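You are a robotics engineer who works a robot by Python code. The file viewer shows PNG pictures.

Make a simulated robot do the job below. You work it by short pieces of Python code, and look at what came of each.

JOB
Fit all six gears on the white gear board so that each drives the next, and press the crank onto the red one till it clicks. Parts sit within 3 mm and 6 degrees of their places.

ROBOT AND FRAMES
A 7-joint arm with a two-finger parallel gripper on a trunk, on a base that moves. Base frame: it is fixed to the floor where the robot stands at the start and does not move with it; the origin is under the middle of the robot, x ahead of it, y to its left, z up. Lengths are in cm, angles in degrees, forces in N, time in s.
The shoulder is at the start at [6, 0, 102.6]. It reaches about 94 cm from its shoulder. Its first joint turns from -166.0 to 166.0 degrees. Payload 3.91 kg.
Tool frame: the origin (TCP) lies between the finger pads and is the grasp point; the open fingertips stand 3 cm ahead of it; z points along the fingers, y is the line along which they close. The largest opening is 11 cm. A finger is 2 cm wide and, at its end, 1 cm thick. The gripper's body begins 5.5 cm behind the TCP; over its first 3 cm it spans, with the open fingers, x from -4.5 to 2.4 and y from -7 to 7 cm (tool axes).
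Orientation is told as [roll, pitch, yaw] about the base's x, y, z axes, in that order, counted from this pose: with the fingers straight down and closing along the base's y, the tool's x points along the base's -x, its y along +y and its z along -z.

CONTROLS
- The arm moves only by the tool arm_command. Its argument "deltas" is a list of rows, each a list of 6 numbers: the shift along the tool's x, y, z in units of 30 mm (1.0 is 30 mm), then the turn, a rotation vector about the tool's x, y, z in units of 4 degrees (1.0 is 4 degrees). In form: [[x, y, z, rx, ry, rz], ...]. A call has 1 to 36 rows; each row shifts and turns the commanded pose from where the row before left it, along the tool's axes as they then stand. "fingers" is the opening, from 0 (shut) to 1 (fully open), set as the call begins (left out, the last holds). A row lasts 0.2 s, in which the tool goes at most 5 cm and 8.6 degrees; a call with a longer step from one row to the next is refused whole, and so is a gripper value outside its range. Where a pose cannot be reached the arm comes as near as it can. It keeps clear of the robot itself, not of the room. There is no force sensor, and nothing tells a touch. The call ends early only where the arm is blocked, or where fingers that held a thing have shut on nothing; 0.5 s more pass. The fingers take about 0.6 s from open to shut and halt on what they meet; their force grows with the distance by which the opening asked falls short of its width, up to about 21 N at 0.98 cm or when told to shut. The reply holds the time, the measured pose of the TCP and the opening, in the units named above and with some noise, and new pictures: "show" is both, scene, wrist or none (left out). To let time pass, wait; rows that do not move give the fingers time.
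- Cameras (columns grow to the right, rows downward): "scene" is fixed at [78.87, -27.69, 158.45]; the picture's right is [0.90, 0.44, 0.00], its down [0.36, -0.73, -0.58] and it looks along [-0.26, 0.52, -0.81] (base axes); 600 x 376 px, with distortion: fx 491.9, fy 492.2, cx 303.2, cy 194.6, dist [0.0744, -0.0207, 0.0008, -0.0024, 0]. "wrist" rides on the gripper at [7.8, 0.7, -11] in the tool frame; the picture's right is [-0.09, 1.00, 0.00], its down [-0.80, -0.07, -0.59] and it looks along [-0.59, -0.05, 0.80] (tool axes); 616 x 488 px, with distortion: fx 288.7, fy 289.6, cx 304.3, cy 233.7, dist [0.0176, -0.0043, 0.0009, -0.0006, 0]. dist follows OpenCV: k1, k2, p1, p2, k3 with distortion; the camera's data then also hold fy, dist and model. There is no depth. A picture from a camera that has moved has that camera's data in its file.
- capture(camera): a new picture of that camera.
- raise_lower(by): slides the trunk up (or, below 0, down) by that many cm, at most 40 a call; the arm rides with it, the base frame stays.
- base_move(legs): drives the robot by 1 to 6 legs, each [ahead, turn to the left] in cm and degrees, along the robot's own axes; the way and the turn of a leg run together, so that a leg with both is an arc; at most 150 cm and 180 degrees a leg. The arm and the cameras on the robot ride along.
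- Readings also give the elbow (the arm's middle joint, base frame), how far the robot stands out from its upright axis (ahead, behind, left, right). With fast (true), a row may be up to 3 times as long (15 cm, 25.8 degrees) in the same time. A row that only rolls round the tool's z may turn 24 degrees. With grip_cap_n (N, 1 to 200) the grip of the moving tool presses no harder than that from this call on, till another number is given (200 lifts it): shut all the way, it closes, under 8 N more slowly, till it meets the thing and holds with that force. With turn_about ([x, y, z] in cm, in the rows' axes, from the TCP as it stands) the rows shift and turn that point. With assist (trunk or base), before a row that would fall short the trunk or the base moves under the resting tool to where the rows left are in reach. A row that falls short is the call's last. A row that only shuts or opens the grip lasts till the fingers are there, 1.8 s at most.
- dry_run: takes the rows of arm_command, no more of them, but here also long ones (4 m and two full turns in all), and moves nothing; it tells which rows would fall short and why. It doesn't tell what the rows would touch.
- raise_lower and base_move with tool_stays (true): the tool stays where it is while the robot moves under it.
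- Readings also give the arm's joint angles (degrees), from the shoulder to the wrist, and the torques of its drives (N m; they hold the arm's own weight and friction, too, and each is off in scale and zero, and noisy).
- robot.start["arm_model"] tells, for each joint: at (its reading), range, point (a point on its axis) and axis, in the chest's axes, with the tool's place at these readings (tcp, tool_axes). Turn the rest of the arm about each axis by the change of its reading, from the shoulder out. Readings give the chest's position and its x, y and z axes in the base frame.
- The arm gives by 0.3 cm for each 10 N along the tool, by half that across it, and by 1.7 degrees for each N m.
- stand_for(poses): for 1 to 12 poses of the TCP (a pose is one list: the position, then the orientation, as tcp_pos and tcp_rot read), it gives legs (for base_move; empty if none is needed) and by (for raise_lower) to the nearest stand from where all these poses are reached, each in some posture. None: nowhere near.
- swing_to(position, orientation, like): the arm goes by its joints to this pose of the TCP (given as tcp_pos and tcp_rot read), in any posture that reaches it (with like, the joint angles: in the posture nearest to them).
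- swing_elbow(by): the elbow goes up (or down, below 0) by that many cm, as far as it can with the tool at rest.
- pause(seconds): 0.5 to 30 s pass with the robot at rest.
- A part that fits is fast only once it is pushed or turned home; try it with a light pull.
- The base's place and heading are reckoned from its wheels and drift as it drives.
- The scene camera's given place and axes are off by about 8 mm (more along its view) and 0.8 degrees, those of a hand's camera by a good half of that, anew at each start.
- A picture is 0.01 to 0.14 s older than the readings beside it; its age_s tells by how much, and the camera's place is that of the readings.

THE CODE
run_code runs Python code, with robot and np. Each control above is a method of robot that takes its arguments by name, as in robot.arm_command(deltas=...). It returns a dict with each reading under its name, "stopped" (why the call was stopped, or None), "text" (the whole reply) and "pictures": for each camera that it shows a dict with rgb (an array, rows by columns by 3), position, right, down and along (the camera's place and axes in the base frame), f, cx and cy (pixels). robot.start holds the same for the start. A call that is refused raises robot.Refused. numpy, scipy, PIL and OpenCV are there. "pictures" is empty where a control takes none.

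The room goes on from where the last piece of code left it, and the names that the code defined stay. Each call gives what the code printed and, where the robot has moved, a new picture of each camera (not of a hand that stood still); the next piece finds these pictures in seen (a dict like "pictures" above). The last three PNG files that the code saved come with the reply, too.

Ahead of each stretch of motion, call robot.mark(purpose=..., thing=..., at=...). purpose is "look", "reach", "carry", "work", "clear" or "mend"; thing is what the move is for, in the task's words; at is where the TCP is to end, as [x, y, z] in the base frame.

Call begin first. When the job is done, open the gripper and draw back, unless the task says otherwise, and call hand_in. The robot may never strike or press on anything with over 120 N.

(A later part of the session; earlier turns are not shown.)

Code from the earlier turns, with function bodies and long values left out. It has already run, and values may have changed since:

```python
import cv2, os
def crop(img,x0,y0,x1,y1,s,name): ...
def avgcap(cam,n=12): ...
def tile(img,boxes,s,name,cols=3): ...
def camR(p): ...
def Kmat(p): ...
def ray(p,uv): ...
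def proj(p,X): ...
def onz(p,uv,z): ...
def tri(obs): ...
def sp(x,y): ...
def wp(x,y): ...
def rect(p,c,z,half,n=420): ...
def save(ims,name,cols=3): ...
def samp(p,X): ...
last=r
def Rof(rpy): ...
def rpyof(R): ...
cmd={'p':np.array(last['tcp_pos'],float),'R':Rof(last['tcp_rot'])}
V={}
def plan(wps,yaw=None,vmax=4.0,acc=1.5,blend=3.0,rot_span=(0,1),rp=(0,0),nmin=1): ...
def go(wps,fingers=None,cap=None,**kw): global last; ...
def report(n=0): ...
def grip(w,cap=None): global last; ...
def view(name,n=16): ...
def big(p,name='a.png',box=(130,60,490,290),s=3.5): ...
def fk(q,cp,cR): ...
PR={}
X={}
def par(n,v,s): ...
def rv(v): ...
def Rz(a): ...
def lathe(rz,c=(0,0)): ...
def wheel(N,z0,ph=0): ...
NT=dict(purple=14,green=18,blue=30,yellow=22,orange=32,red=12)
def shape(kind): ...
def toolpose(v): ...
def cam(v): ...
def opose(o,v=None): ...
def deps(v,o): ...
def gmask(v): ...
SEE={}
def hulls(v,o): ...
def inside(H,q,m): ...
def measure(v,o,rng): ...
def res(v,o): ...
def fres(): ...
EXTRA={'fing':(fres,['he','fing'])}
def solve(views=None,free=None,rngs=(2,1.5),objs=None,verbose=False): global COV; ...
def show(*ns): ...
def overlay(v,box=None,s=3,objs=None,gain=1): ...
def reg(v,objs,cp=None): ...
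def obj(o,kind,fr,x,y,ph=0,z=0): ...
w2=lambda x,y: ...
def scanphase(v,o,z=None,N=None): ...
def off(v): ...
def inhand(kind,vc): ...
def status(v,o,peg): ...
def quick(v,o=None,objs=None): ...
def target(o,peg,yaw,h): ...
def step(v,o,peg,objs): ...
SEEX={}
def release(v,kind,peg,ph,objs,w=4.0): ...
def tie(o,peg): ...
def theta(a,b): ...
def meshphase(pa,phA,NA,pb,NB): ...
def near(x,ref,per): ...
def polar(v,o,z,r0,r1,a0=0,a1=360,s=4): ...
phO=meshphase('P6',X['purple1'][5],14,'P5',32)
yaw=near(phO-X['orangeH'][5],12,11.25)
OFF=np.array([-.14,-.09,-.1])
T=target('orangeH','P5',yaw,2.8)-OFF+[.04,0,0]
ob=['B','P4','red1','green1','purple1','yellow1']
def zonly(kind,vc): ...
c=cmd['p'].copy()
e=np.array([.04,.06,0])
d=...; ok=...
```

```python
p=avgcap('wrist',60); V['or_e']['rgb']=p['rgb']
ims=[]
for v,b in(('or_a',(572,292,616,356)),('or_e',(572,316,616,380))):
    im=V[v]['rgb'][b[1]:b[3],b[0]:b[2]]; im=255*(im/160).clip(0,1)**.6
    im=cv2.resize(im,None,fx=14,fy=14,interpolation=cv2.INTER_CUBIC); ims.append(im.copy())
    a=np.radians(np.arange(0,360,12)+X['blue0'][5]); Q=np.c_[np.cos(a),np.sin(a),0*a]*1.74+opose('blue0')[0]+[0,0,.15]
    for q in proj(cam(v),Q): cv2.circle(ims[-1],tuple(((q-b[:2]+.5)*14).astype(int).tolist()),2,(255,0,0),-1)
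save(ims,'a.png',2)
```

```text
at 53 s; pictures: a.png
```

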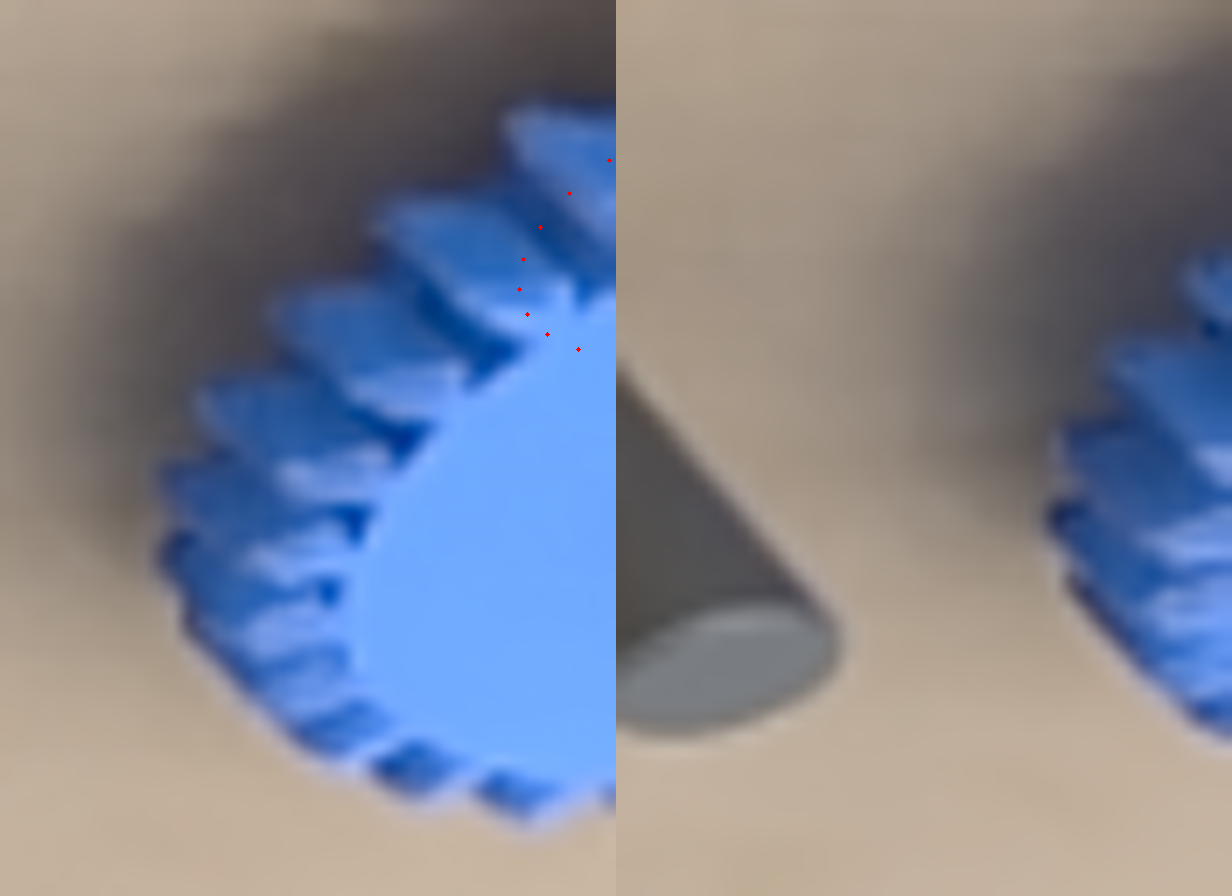

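```python
release('or_f','orange','P5',5.09,ob); tie('orange1','P5')
assert abs(X['orange1'][2])<.3
print(X['blue0'])
T=np.r_[X['blue0'][:2]+[.03,0.02],83.15]; c=cmd['p'].copy()
robot.mark(purpose='reach',thing='blue gear',at=T.round(2).tolist())
T=T-[-.14,-.1,-.12]
go([[c[0],c[1],90.5],[T[0],T[1],90],T],yaw=30,vmax=4,acc=.9,blend=3.5,rot_span=(.2,.9))
view('bl_g'); reg('bl_g',['B','blue0'])
solve(views=['bl_g'],free=['v_bl_g'],rngs=(3,2,1.5),verbose=True); show('blue0')
print(toolpose('bl_g')[0]-opose('blue0')[0],off('bl_g'))
save(overlay('bl_g',(0,0,616,290),2.5),'a.png')
V['sc2']=avgcap('scene',8); crop(V['sc2']['rgb'],260,135,380,300,6,'b.png')
```

```text
1 rows t 54.0 stop None cmd [58.719 13.906 83.638] [ 0.     0.    10.295] meas-cmd [-0.329 -0.106 -0.198] [0.0, 0.0, 10.4] w 4.03 
   q [0.5, 26.0, -0.8, 132.5, 0.8, 21.6, 4.4] tau [-0.46, -10.1, 0.04, -1.59, 0.06, 0.05, 0.02] chest [17.65, 2.4, 102.57]
or_f cam in tool [  7.722   0.583 -10.79 ] [  7.722   0.583 -10.79 ]
or_f {'B': (71, 0.11), 'P4': (65, 0.18), 'green1': (159, 0.07), 'purple1': (11, 0.15), 'yellow1': (467, 0.2), 'orange1': (509, 0.2)}
orange1 [58.553 13.793  0.023  0.     0.     5.084] +- [0.009 0.006 0.017 0.    0.    0.035]
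vs peg [0.024 0.016 0.023]
[70.348 47.743  0.     0.     0.    -3.485]
17 rows t 57.8 stop None cmd [70.518 47.863 83.27 ] [ 0.  0. 30.] meas-cmd [-0.188 -0.013 -0.1  ] [-0.2, 0.1, 29.6] w 4.03 
   q [-23.6, 55.6, 5.1, 70.1, -5.3, 54.6, 16.4] tau [-1.28, -16.9, 0.91, -3.81, 0.12, -0.11, 0.05] chest [17.64, 2.4, 102.57]
bl_g cam in tool [  7.878   0.562 -10.978] [  7.878   0.562 -10.978]
bl_g {'blue0': (469, 0.35)}
blue0 [70.348 47.743  0.     0.     0.    -3.485] +- None
[-0.069 -0.056  5.378] [-0.239 -0.176 -0.013]
at 58 s; pictures: scene, wrist, a.png, b.png
```

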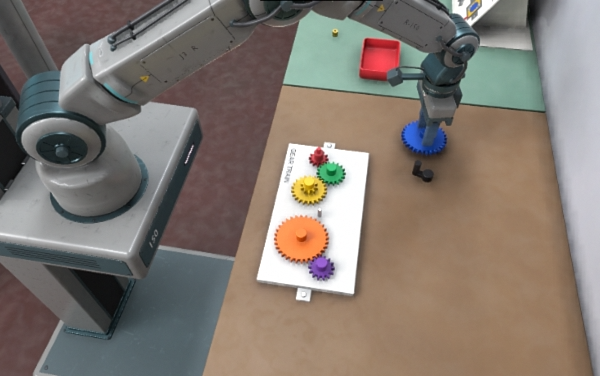

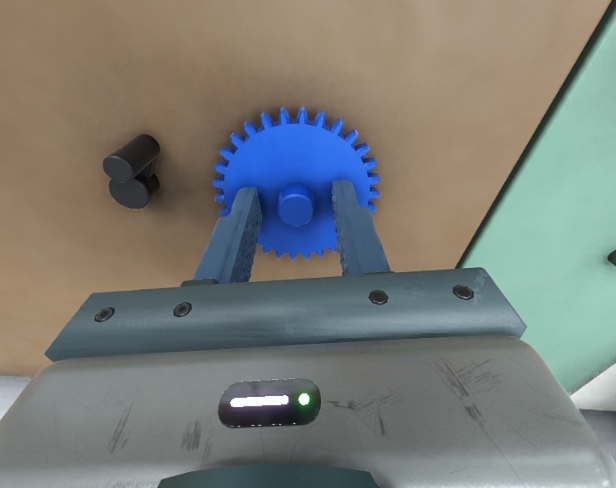

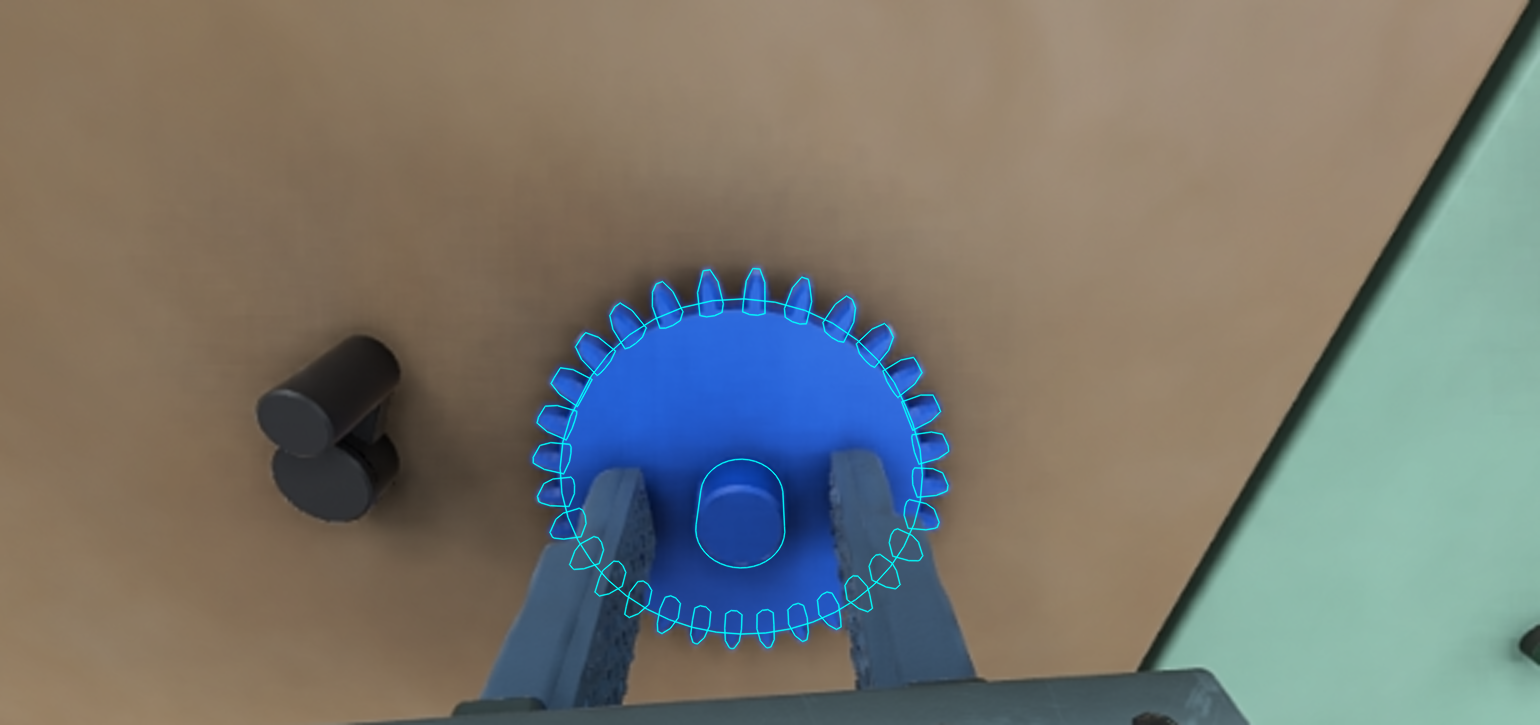

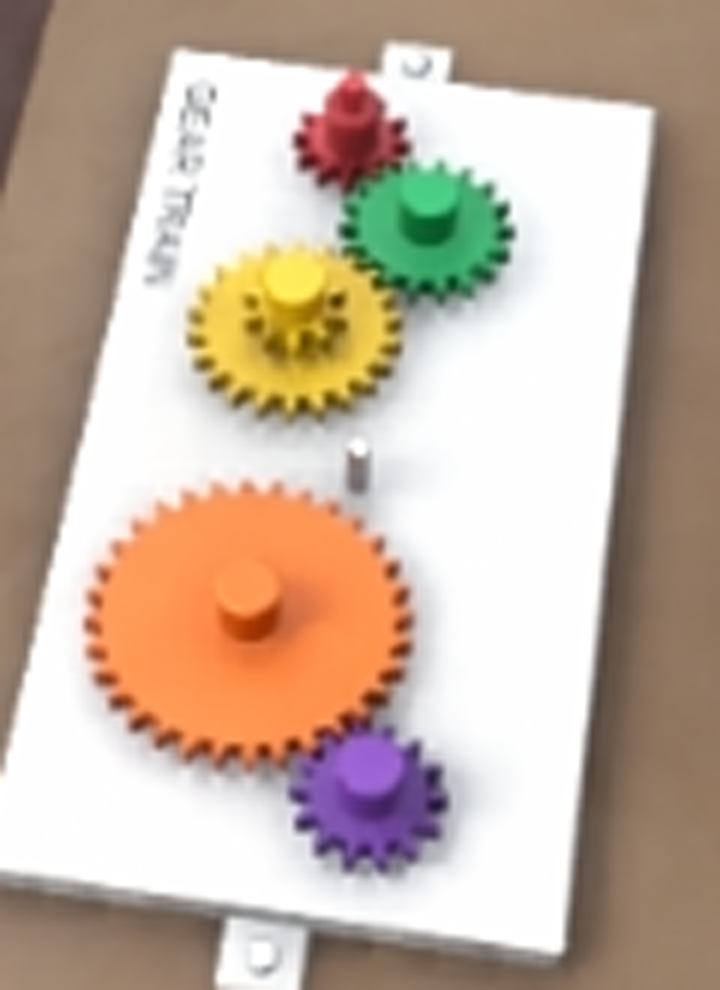

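```python
grip(0); view('bl_c'); reg('bl_c',[])
assert 1.5<last['grip_width']<2.3
inhand('blue','bl_c')
solve(views=['bl_c'],free=['blueH'],rngs=(3,2,1.5),verbose=True); show('blueH')
def bluewant():
    a=meshphase('P3',X['yellow1'][5]-6.55,10,'P4',30); b=meshphase('P5',X['orange1'][5],32,'P4',10); print('upper',a%12,'lower',b%12,b%36); return a+.3*near(b-a,0,12)
yaw=near(bluewant()-X['blueH'][5],12,12); print(yaw)
OFF=np.array([-.15,-.09,-.12])
robot.mark(purpose='carry',thing='blue gear',at=target('blueH','P4',yaw,0).round(2).tolist())
T=target('blueH','P4',yaw,2.8)-OFF+[.03,0.01,0]; c=cmd['p'].copy()
go([[c[0],c[1],92.5],[T[0],T[1],92.5],T],yaw=yaw,blend=3.5,vmax=3.5,acc=.7,rot_span=(.15,.85))
ob=['B','red1','green1','purple1','yellow1','orange1']
view('bl_a'); reg('bl_a',ob+['blueH'])
quick('bl_a','blueH'); status('bl_a','blueH','P4')
zonly('blue','bl_c')
solve(rngs=(2,1.5,1.5)); d=status('bl_a','blueH','P4'); show('blueH','s_blue','orange1','yellow1','zb','zt','v_bl_a'); print('want',bluewant()%12)
save(overlay('bl_a',(0,0,616,290),2.5),'a.png')
```

```text
1 rows t 58.4 stop None cmd [70.518 47.863 83.27 ] [ 0.  0. 30.] meas-cmd [-0.168 -0.023 -0.24 ] [-0.2, 0.1, 30.0] w 1.92 
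   q [-23.6, 55.7, 5.1, 70.1, -5.4, 54.6, 16.2] tau [-0.99, -17.22, 0.79, -3.74, 0.17, -0.1, 0.05] chest [17.65, 2.41, 102.56]
bl_c cam in tool [  7.948   0.648 -11.048] [  7.948   0.648 -11.048]
bl_c {'blueH': (488, 0.35)}
blueH [  0.04    0.001  -5.264   0.013   0.305 -33.971] +- [0.008 0.005 0.013 0.128 0.127 0.046]
upper 3.8194868399823463 lower 5.353543730484432 29.353543730484432
14.251016941831523
17 rows t 62.1 stop None cmd [59.366 20.176 87.242] [ 0.     0.    14.251] meas-cmd [-0.126 -0.156 -0.272] [-0.2, -0.1, 14.3] w 1.92 
   q [-7.1, 23.4, 0.4, 126.8, -0.5, 29.8, 10.1] tau [0.3, -9.92, 0.16, -2.49, 0.09, -0.08, -0.07] chest [17.65, 2.4, 102.57]
bl_a cam in tool [  7.846   0.646 -10.896] [  7.846   0.646 -10.896]
bl_a {'B': (110, 0.11), 'red1': (222, 0.13), 'green1': (252, 0.12), 'purple1': (156, 0.1), 'yellow1': (328, 0.34), 'orange1': (412, 0.23)}
held residual 0.2999999999998844
bl_a tool [59.283 20.033 86.985] [-0.069 -0.045 14.308] off [-0.082 -0.143 -0.258] | part-peg [ 0.103 -0.048  2.663] tilt [0.238 0.119] phase -19.663635182508038
bl_a tool [59.286 20.025 86.982] [-0.061 -0.012 14.3  ] off [-0.08  -0.151 -0.26 ] | part-peg [ 0.098 -0.049  2.701] tilt [ 0.026 -0.09 ] phase -19.744417839222887
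blueH [  0.044   0.008  -5.239   0.155   0.014 -34.044] +- [0.035 0.009 0.094 0.158 0.191 0.068]
s_blue [0.95  3.6   1.153] +- [0.03  0.1   0.022]
orange1 [58.547 13.787  0.042  0.     0.     5.087] +- [0.031 0.013 0.015 0.    0.    0.042]
yellow1 [54.908 24.288  0.017  0.     0.    15.807] +- [0.031 0.014 0.013 0.    0.    0.042]
zb [79.042] +- [0.09]
zt [77.854] +- [0.09]
v_bl_a [0.028 0.009 0.042 0.029 0.037 0.023] +- [0.011 0.012 0.011 0.033 0.044 0.024]
upper 3.8237401781592695 lower 5.318682949404149 29.31868294940415
want 4.272223009532738
at 62 s; pictures: scene, wrist, a.png
```

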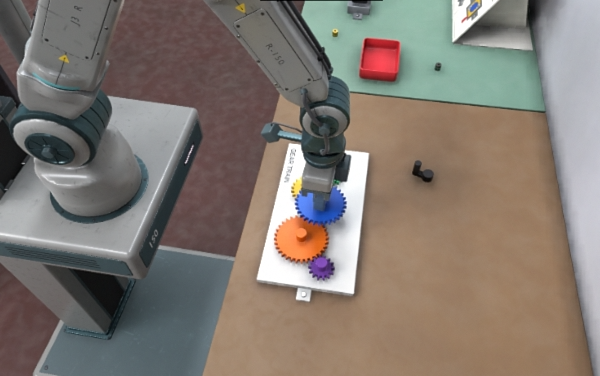

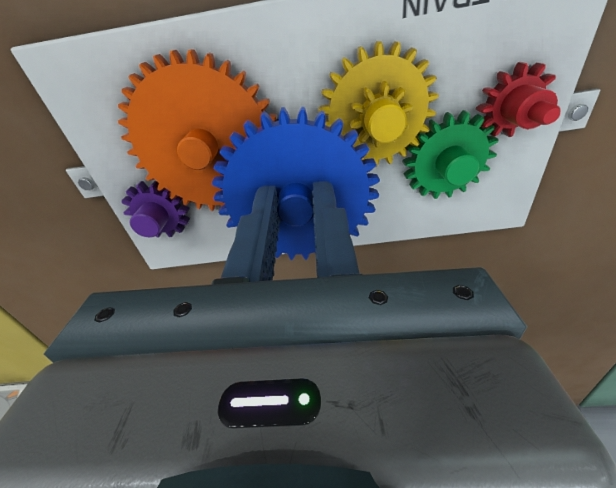

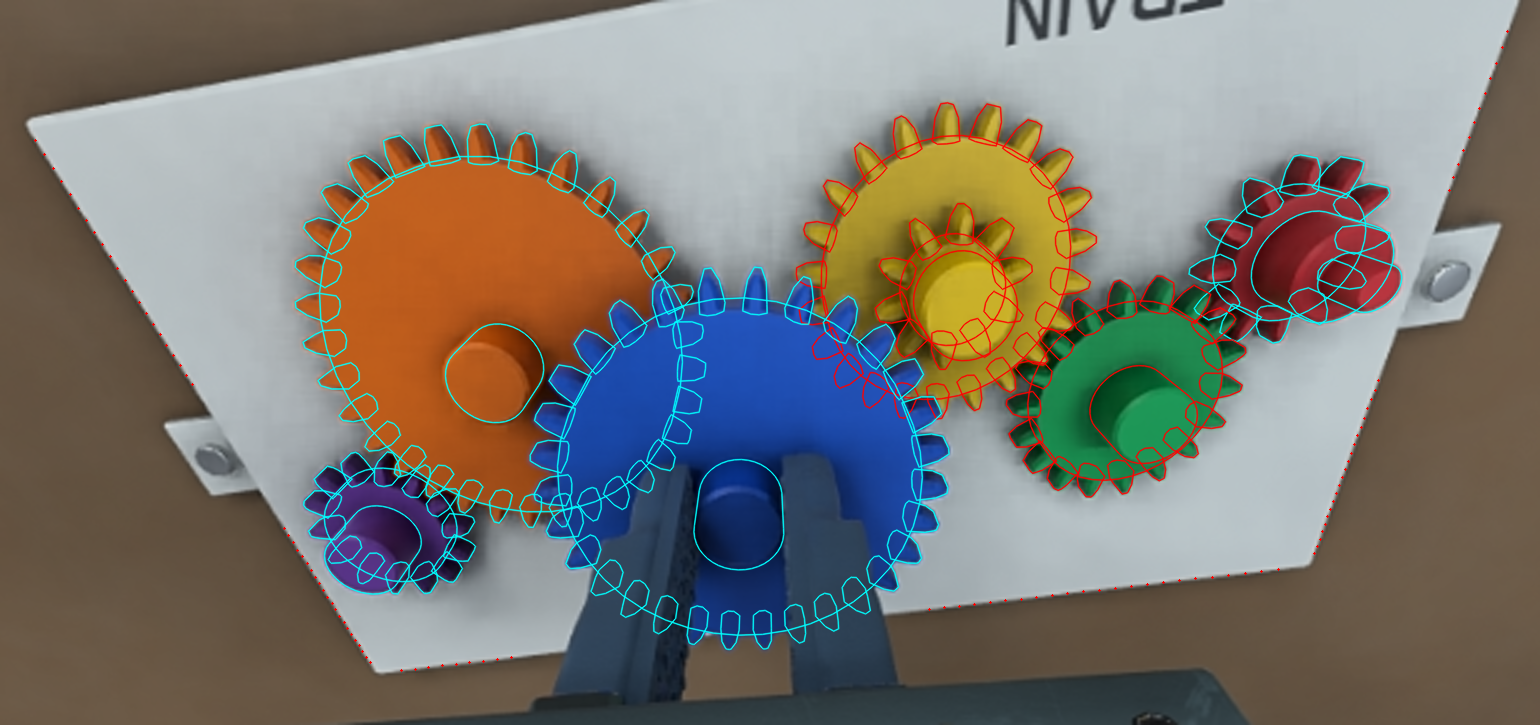

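```python
c=cmd['p'].copy(); e=np.array([-.04,.015,0])
go([c+e+[0,0,-.3],c+e+[0,0,-1.35]],vmax=.4,acc=.4,blend=.15)
d,ok=step('bl_d','blueH','P4',ob)
def phases(v,objs):
    SEE[v]=SEEX[v]; keep={o:(X[o].copy(),PR[o][1].copy()) for o in objs}
    for o in objs: PR[o][1][:5]=1e-4
    pm={o:PR[o][0].copy() for o in objs}
    for o in objs: PR[o][0][:]=X[o]
    solve(views=[v],free=objs+['v_'+v],rngs=(4,3,2,1.5),verbose=True); out={o:X[o][5]-keep[o][0][5] for o in objs}; print('turned',{o:round(float(a),2) for o,a in out.items()})
    for o in objs: X[o][:]=keep[o][0]; PR[o][1][:]=keep[o][1]; PR[o][0][:]=pm[o]
    SEE.pop(v); return out
if ok:
    go([cmd['p']+[0,0,.55-d[2]]],vmax=.3,acc=.3)
    d,ok=step('bl_e','blueH','P4',ob); phases('bl_e',ob[1:]); status('bl_e','blueH','P4'); big(V['bl_e'],'a.png',(80,30,480,290),3.5)
```

```text
5 rows t 63.3 stop None cmd [59.326 20.191 85.892] [ 0.     0.    14.251] meas-cmd [-0.106 -0.071 -0.152] [-0.2, -0.1, 14.3] w 1.92 
   q [-7.2, 24.9, 0.3, 127.2, -0.5, 27.9, 10.3] tau [-1.15, -10.22, 0.36, -1.94, 0.12, -0.08, 0.07] chest [17.66, 2.4, 102.56]
bl_d cam in tool [  8.028   0.579 -10.926] [  8.028   0.579 -10.926]
bl_d {'B': (103, 0.09), 'red1': (230, 0.11), 'green1': (246, 0.13), 'purple1': (158, 0.13), 'yellow1': (340, 0.34), 'orange1': (441, 0.2)}
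held residual 0.19999999999993173
bl_d tool [59.188 20.069 85.792] [-0.064 -0.003 14.305] off [-0.138 -0.122 -0.1  ] | part-peg [-0.    -0.006  1.51 ] tilt [ 0.033 -0.085] phase -19.738944740146483
5 rows t 64.5 stop None cmd [59.326 20.191 84.932] [ 0.     0.    14.251] meas-cmd [-0.296 -0.221 -0.162] [-0.2, -0.1, 14.3] w 1.92 
   q [-7.2, 26.3, 0.3, 127.4, -0.5, 26.2, 10.3] tau [-0.86, -10.39, -0.08, -1.91, -0.04, -0.08, 0.04] chest [17.65, 2.4, 102.56]
bl_e cam in tool [  7.71    0.653 -10.846] [  7.71    0.653 -10.846]
bl_e {'B': (78, 0.09), 'red1': (250, 0.17), 'green1': (255, 0.12), 'purple1': (161, 0.12), 'yellow1': (346, 0.33), 'orange1': (456, 0.2)}
held residual 0.19999999999990595
bl_e tool [59.133 20.04  84.717] [-0.015 -0.057 14.293] off [-0.193 -0.152 -0.214] | part-peg [-0.052 -0.03   0.436] tilt [-0.007 -0.146] phase -19.751660732808418
bl_e {'B': (78, 0.09), 'red1': (250, 0.18), 'green1': (255, 0.13), 'purple1': (161, 0.12), 'yellow1': (346, 0.32), 'orange1': (456, 0.2), 'blueH': (177, 0.17)}
turned {'red1': -0.03, 'green1': -0.0, 'purple1': -0.03, 'yellow1': -0.02, 'orange1': -0.04}
bl_e tool [59.132 20.041 84.717] [-0.02  -0.064 14.285] off [-0.194 -0.15  -0.215] | part-peg [-0.052 -0.029  0.435] tilt [-0.015 -0.143] phase -19.75881790759599
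at 65 s; pictures: scene, wrist, a.png
```

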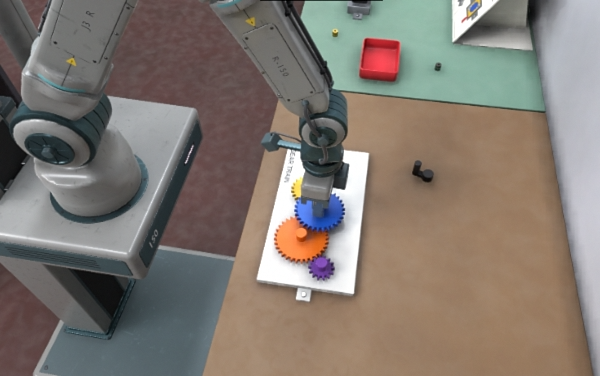

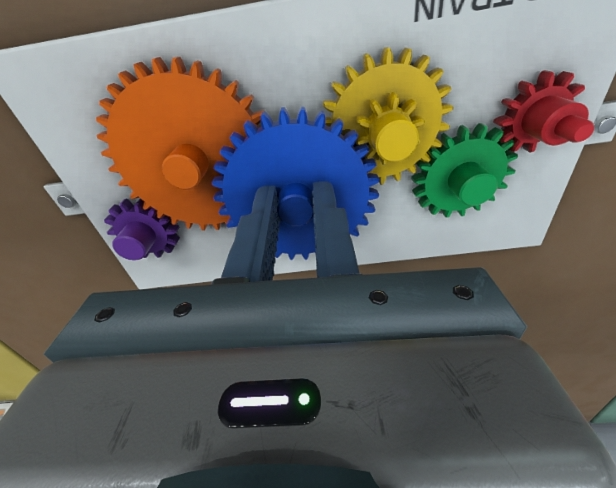

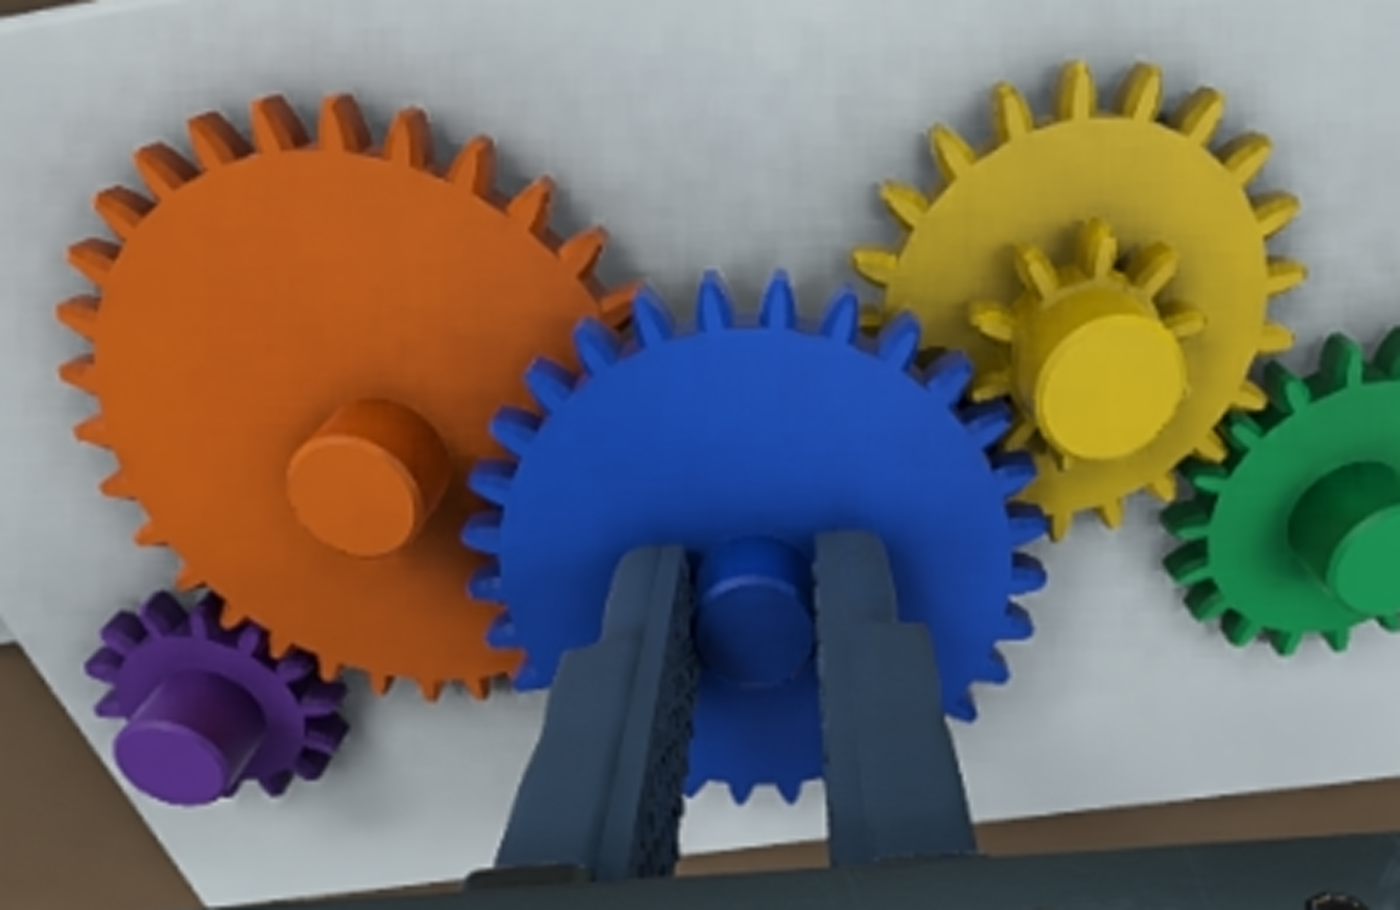

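```python
yaw=rpyof(cmd['R'])[2]
go([cmd['p']+[.04,.02,-.42]],yaw=yaw-12,vmax=.15,acc=.15,nmin=5)
view('bl_t'); reg('bl_t',['B','~blueH'])
solve(views=['bl_t'],free=['v_bl_t'],rngs=(3,2,1.5),verbose=True); status('bl_t','blueH','P4')
for o in ob[1:]:
    ph,a=scanphase('bl_t',o); N=NT[o[:-1]]; print(o,round(near(ph-X[o][5],0,360/N),2),'mod',round(360/N,2),round(a,1))
big(V['bl_t'],'a.png',(60,0,616,290),2.5)
```

```text
5 rows t 65.8 stop None cmd [59.366 20.211 84.512] [0.    0.    2.251] meas-cmd [-0.306 -0.171 -0.242] [0.0, 0.1, 2.3] w 1.92 
   q [-9.8, 26.9, -2.7, 127.4, 2.7, 25.7, 19.3] tau [-0.82, -10.4, -0.2, -2.04, 0.15, 0.03, 0.06] chest [17.65, 2.4, 102.56]
bl_t cam in tool [  7.898   0.687 -10.996] [  7.898   0.687 -10.996]
bl_t {'B': (102, 0.13)}
bl_t tool [59.081 20.002 84.354] [0.063 0.011 2.148] off [-0.285 -0.21  -0.158] | part-peg [-0.107 -0.071  0.072] tilt [ 0.034 -0.217] phase -31.896477919699645
red1 13.5 mod 30.0 7.8
green1 8.83 mod 20.0 15.5
purple1 0.14 mod 25.71 5.9
yellow1 -5.61 mod 16.36 13.9
orange1 2.92 mod 11.25 5.5
at 66 s; pictures: scene, wrist, a.png
```

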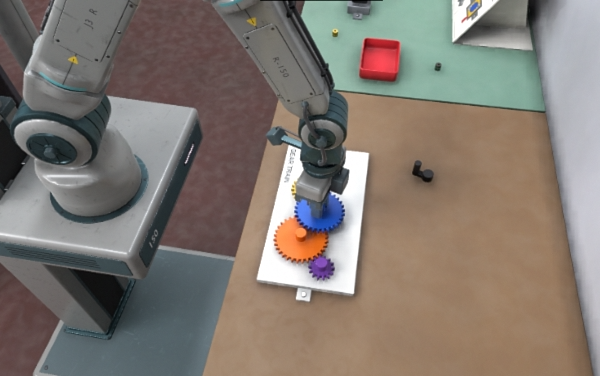

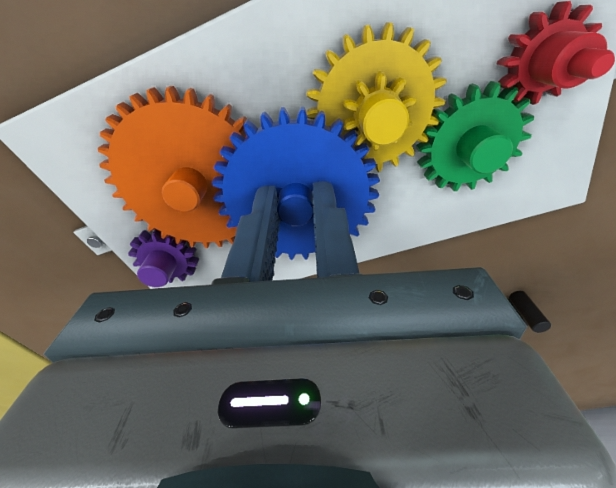

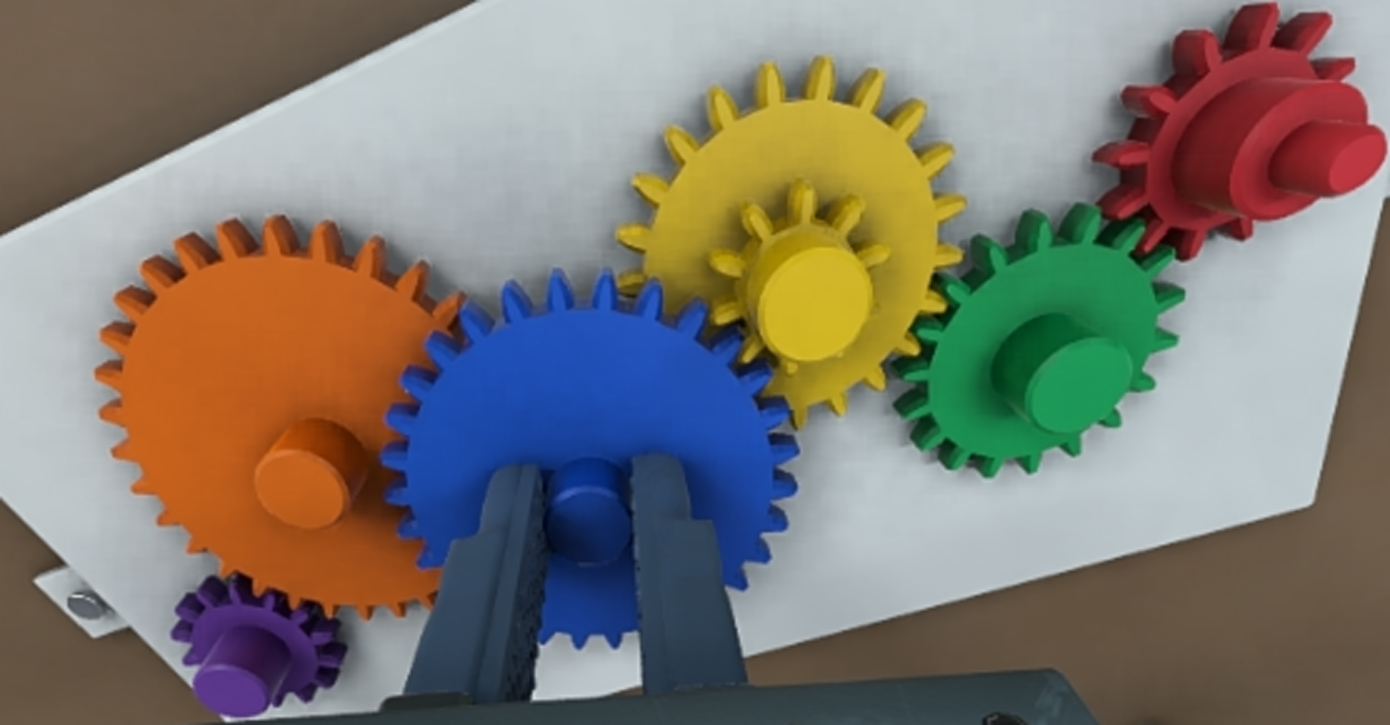

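```python
robot.mark(purpose='clear',thing='blue gear',at=(cmd['p']+[0,0,5]).round(2).tolist())
grip(4.4); view('bl_f'); SEE.pop('bl_t')
PG=dict(red='P1',green='P2',yellow='P3',blue='P4',orange='P5',purple='P6')
dph=dict(red=43.5,green=-31.2,yellow=27.1,orange=2.9,purple=-2)
for k,pg in PG.items():
    obj(k+'2',k,'zb',*X[pg][:2],(X[k+'1'][5]+dph[k]) if k!='blue' else -31.9); PR[k+'2'][1][2]=.3
G2=[k+'2' for k in PG]
reg('bl_f',['B']+G2); solve(views=['bl_f'],free=['v_bl_f'],rngs=(3,2),objs=['B'])
solve(views=['bl_f'],free=['v_bl_f']+G2,rngs=(3,2,1.5,1.5),verbose=True)
for k,pg in PG.items(): print(k,X[k+'2'][:3]-X[pg][:3],'turned',X[k+'2'][5]-X[k+'1'][5] if k!='blue' else '')
hub=tri([(cam('ye_g'),(462,160)),(cam('bl_g'),(129,193)),(cam('sc0'),sp(753,334))]); kn=tri([(cam('ye_g'),(504.5,122.5)),(cam('bl_g'),(117.5,169)),(cam('sc0'),sp(712,293))])
print(hub,kn); dv=kn[0]-hub[0]
obj('crank0','crank','zt',*hub[0][:2],np.degrees(np.arctan2(dv[1],dv[0])))
par('s_crank',[1.1,hub[0][2]-X['zt'][0],np.linalg.norm(dv[:2]),.65,kn[0][2]-X['zt'][0],.55,.3,.9],[.1,.2,.2,.1,.2,.2,.4,.4])
for v in('ye_g','bl_g','w1','sc0'): SEE[v].append('crank0')
solve(free=['crank0','s_crank'],objs=['crank0'],rngs=(4,3,2,2,1.5,1.5)); show('crank0','s_crank','s_red')
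save([overlay('ye_g',(420,80,540,200),5,['crank0'],1.8),overlay('bl_g',(72,112,192,232),5,['crank0'],1.8),cv2.resize(255*(V['ye_g']['rgb'][80:200,420:540]/130)**.7,None,fx=5,fy=5,interpolation=cv2.INTER_CUBIC),cv2.resize(255*(V['bl_g']['rgb'][112:232,72:192]/130)**.7,None,fx=5,fy=5,interpolation=cv2.INTER_CUBIC)],'a.png',2)
```

```text
1 rows t 66.4 stop None cmd [59.366 20.211 84.512] [0.    0.    2.251] meas-cmd [-0.306 -0.191  0.078] [0.0, 0.1, 2.3] w 4.41 
   q [-9.9, 26.8, -2.7, 127.4, 2.7, 25.9, 19.3] tau [-0.19, -10.52, 0.02, -1.97, 0.06, 0.0, -0.03] chest [17.65, 2.4, 102.57]
bl_f cam in tool [  7.804   0.773 -10.746] [  7.804   0.773 -10.746]
bl_f {'B': (95, 0.1), 'red2': (255, 0.11), 'green2': (299, 0.14), 'yellow2': (406, 0.39), 'blue2': (219, 0.15), 'orange2': (379, 0.2), 'purple2': (65, 0.14)}
red [-0.053  0.004  0.122] turned 42.52137875381651
green [-0.095 -0.009  0.102] turned -31.126130929067315
yellow [-0.055  0.023  0.041] turned 27.201310238945396
blue [-0.102 -0.069  0.018] turned 
orange [-0.154  0.     0.124] turned 2.5414679250291963
purple [ 0.005 -0.105 -0.029] turned -1.3371476413570527
(array([74.311, 38.927, 79.538]), [array([0.2, 1.3]), array([ 0.2, -0.6]), array([-0.2,  0. ])]) (array([71.792, 39.01 , 81.34 ]), [array([-0.7,  0.3]), array([ 0.1, -0.3]), array([ 0. , -0.1])])
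crank0 [ 74.351  38.907   0.      0.      0.    177.5  ] +- [0.007 0.004 0.    0.    0.    0.134]
s_crank [1.055 1.722 2.521 0.69  3.498 0.591 0.214 0.91 ] +- [0.007 0.01  0.008 0.005 0.009 0.009 0.012 0.024]
s_red [1.    2.509 0.463 3.602] +- None
at 66 s; pictures: scene, wrist, a.png
```

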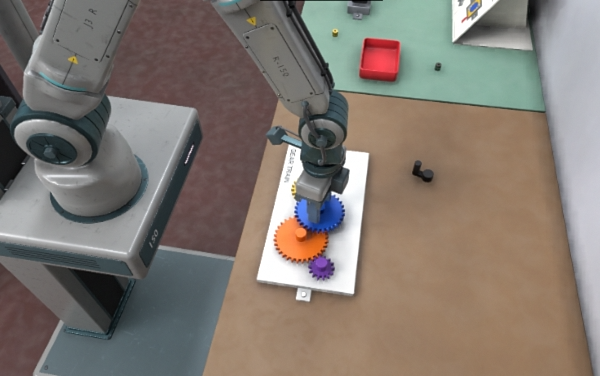

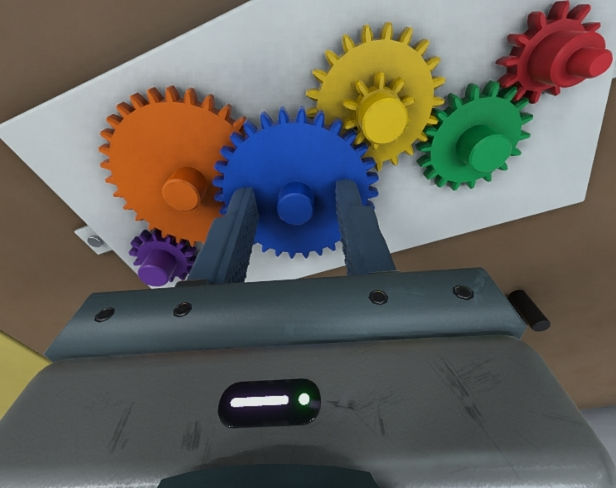

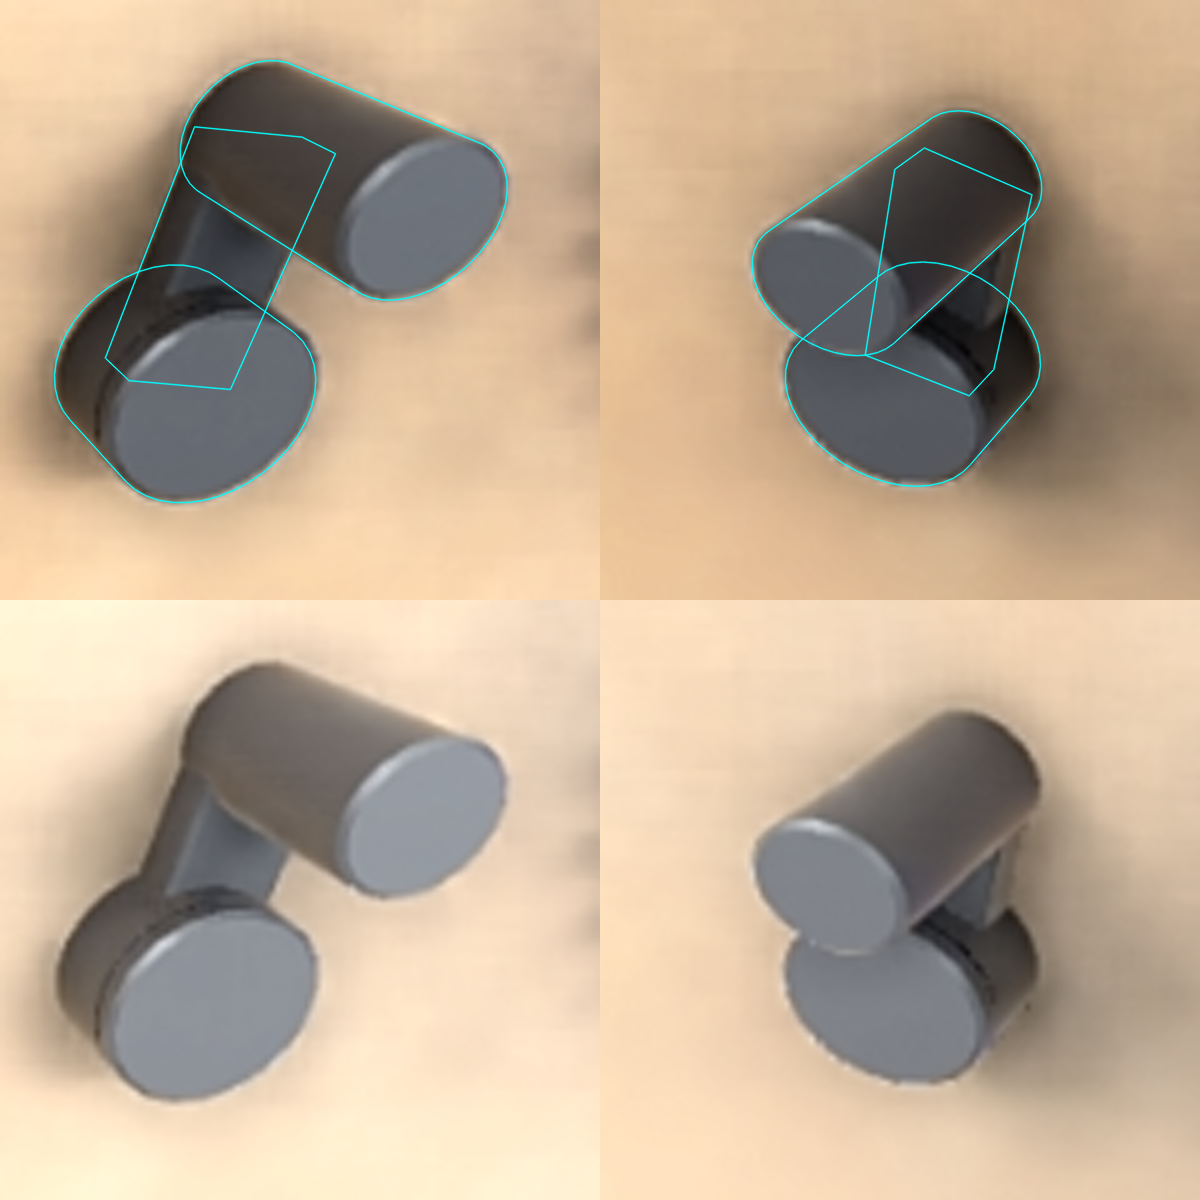

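```python
for k,pg in PG.items(): EXTRA['tie'+k+'2']=((lambda o=k+'2',peg=pg:(X[o][:2]-X[peg][:2])/.05),[k+'2',pg])
T=np.r_[X['crank0'][:2],X['zt'][0]+3.33]; c=cmd['p'].copy()
robot.mark(purpose='reach',thing='crank',at=T.round(2).tolist())
T=T-[-.19,-.15,-.08]
go([[c[0],c[1],90],[T[0],T[1],89],T],yaw=-2.5,vmax=3.5,acc=.8,blend=3.5,rot_span=(.2,.9))
view('cr_g'); reg('cr_g',['B','crank0'])
solve(views=['cr_g'],free=['v_cr_g'],rngs=(4,3,2,1.5),verbose=True)
print(toolpose('cr_g')[0]-opose('crank0')[0],off('cr_g'))
save(overlay('cr_g',(200,100,400,260),5),'a.png')
V['sc3']=avgcap('scene',8); crop(V['sc3']['rgb'],260,135,380,300,6,'b.png')
```

```text
15 rows t 69.8 stop None cmd [74.541 39.057 81.264] [ 0.   0.  -2.5] meas-cmd [-0.291 -0.387 -0.214] [0.2, 0.1, -2.5] w 4.41 
   q [-19.6, 53.6, -3.1, 78.0, 3.4, 48.3, 34.4] tau [-0.18, -17.26, -0.26, -3.24, 0.12, -0.08, -0.04] chest [17.65, 2.41, 102.57]
cr_g cam in tool [  8.009   0.77  -10.883] [  8.009   0.77  -10.883]
cr_g {'crank0': (118, 0.36)}
[-0.062 -0.167  3.287] [-0.252 -0.317 -0.123]
at 70 s; pictures: scene, wrist, a.png, b.png
```

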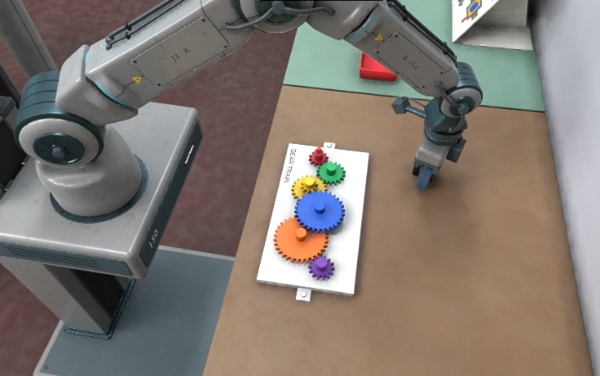

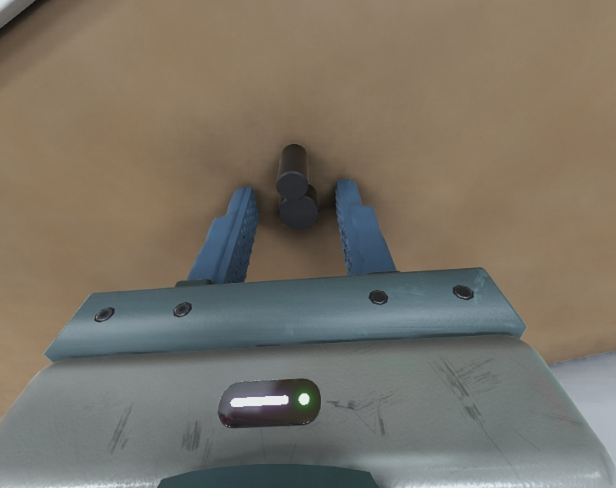

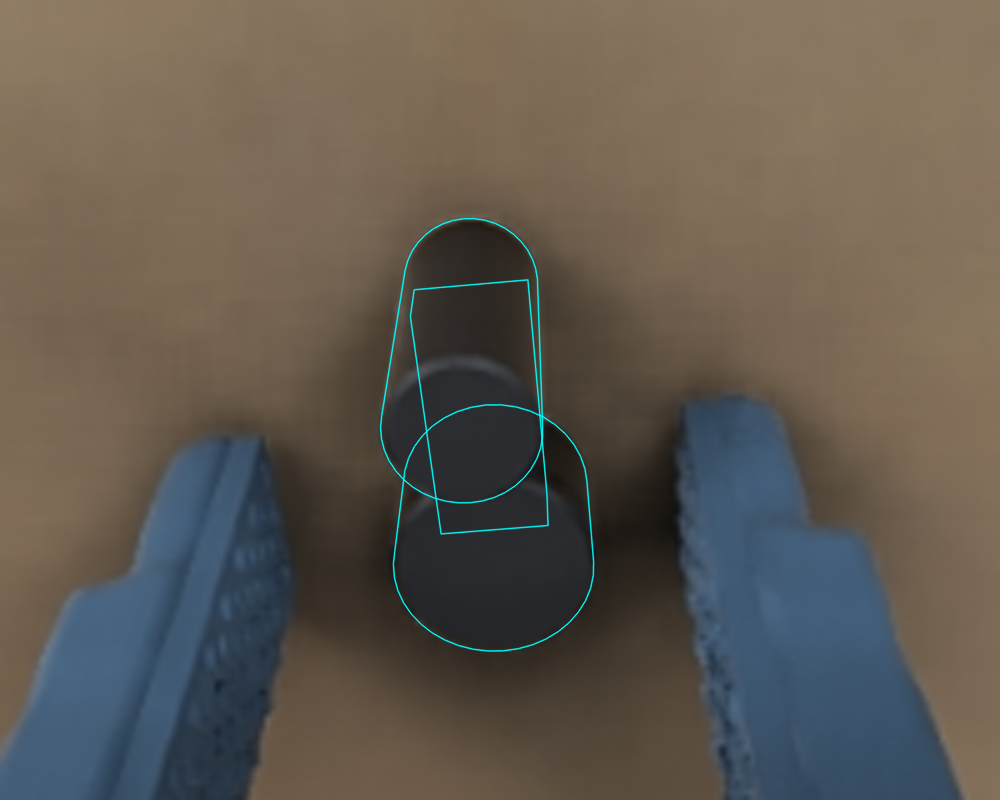

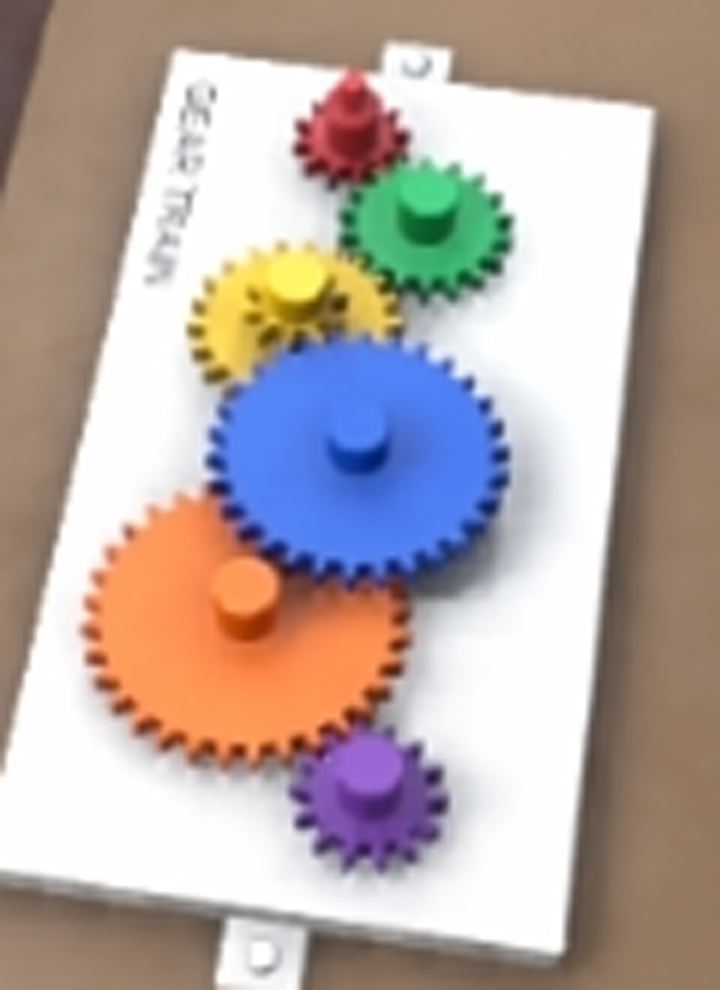

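```python
grip(0); view('cr_c'); reg('cr_c',[])
assert 1.7<last['grip_width']<2.4
inhand('crank','cr_c')
solve(views=['cr_c'],free=['crankH','v_cr_c'],rngs=(3,2,1.5),verbose=True); show('crankH')
yaw=5
OFF=np.array([-.2,-.15,-.13])
robot.mark(purpose='carry',thing='crank',at=target('crankH','P1',yaw,3.5).round(2).tolist())
T=target('crankH','P1',yaw,4.4)-OFF; c=cmd['p'].copy()
go([[c[0],c[1],90],[T[0],T[1],90.5],T],yaw=yaw,blend=3.5,vmax=3.5,acc=.7,rot_span=(.15,.85))
ob=['B']+G2
view('cr_a'); reg('cr_a',ob+['crankH'])
quick('cr_a','crankH'); status('cr_a','crankH','red2')
solve(rngs=(2,1.5,1.5)); d=status('cr_a','crankH','red2'); show('crankH','s_crank','s_red','zb','zt','v_cr_a')
for k,pg in PG.items(): print(k,X[k+'2'][:3]-X[pg][:3])
save(overlay('cr_a',(0,40,460,330),3.3),'a.png'); big(V['cr_a'],'b.png',(230,110,370,250),7)
```

```text
1 rows t 70.3 stop None cmd [74.541 39.057 81.264] [ 0.   0.  -2.5] meas-cmd [-0.281 -0.377 -0.164] [0.2, 0.1, -2.5] w 2.05 
   q [-19.6, 53.6, -3.1, 78.0, 3.4, 48.4, 34.4] tau [-0.23, -16.53, -0.18, -3.39, 0.11, 0.15, -0.02] chest [17.65, 2.4, 102.57]
cr_c cam in tool [  8.019   0.77  -10.883] [  8.019   0.77  -10.883]
cr_c {'crankH': (98, 0.19)}
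crankH [ -0.017  -0.014  -3.344   0.123  -0.088 179.329] +- [0.018 0.012 0.033 0.229 0.29  0.288]
15 rows t 73.7 stop None cmd [53.287 32.412 86.917] [0. 0. 5.] meas-cmd [-0.247 -0.052 -0.277] [0.1, 0.1, 4.8] w 2.06 
   q [-27.9, 25.3, -1.2, 123.8, 1.3, 30.9, 37.4] tau [-0.2, -11.08, 0.16, -2.48, 0.09, 0.04, 0.03] chest [17.66, 2.41, 102.57]
cr_a cam in tool [  7.777   0.61  -10.925] [  7.777   0.61  -10.925]
cr_a {'B': (80, 0.12), 'red2': (99, 0.17), 'green2': (51, 0.21), 'yellow2': (220, 0.31), 'blue2': (80, 0.18), 'orange2': (109, 0.23), 'purple2': (70, 0.25)}
held residual 0.2999999999999813
cr_a tool [53.066 32.264 86.682] [0.122 0.198 4.754] off [-0.221 -0.148 -0.235] | part-peg [0.019 0.004 4.173] tilt [ 0.13  -0.235] phase -175.91698292215042
cr_a tool [53.051 32.274 86.677] [0.116 0.137 4.787] off [-0.236 -0.138 -0.24 ] | part-peg [ 0.01  -0.011  4.27 ] tilt [0.149 0.228] phase -176.03391566419276
crankH [ -0.02   -0.017  -3.275  -0.331   0.031 179.18 ] +- [0.037 0.013 0.093 0.243 0.29  0.293]
s_crank [1.078 1.595 2.511 0.672 3.418 0.58  0.091 0.795] +- [0.006 0.019 0.007 0.004 0.017 0.009 0.019 0.028]
s_red [1.001 2.508 0.47  3.595] +- [0.005 0.013 0.007 0.013]
zb [79.054] +- [0.088]
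zt [77.876] +- [0.088]
v_cr_a [-0.042 -0.029  0.015 -0.009  0.063 -0.049] +- [0.015 0.014 0.021 0.052 0.062 0.031]
red [-0.041  0.023  0.078]
green [-0.078  0.005  0.066]
yellow [-0.05   0.02   0.031]
blue [-0.091 -0.065  0.052]
orange [-0.127 -0.012  0.075]
purple [-0.043 -0.018  0.065]
at 74 s; pictures: scene, wrist, a.png, b.png
```

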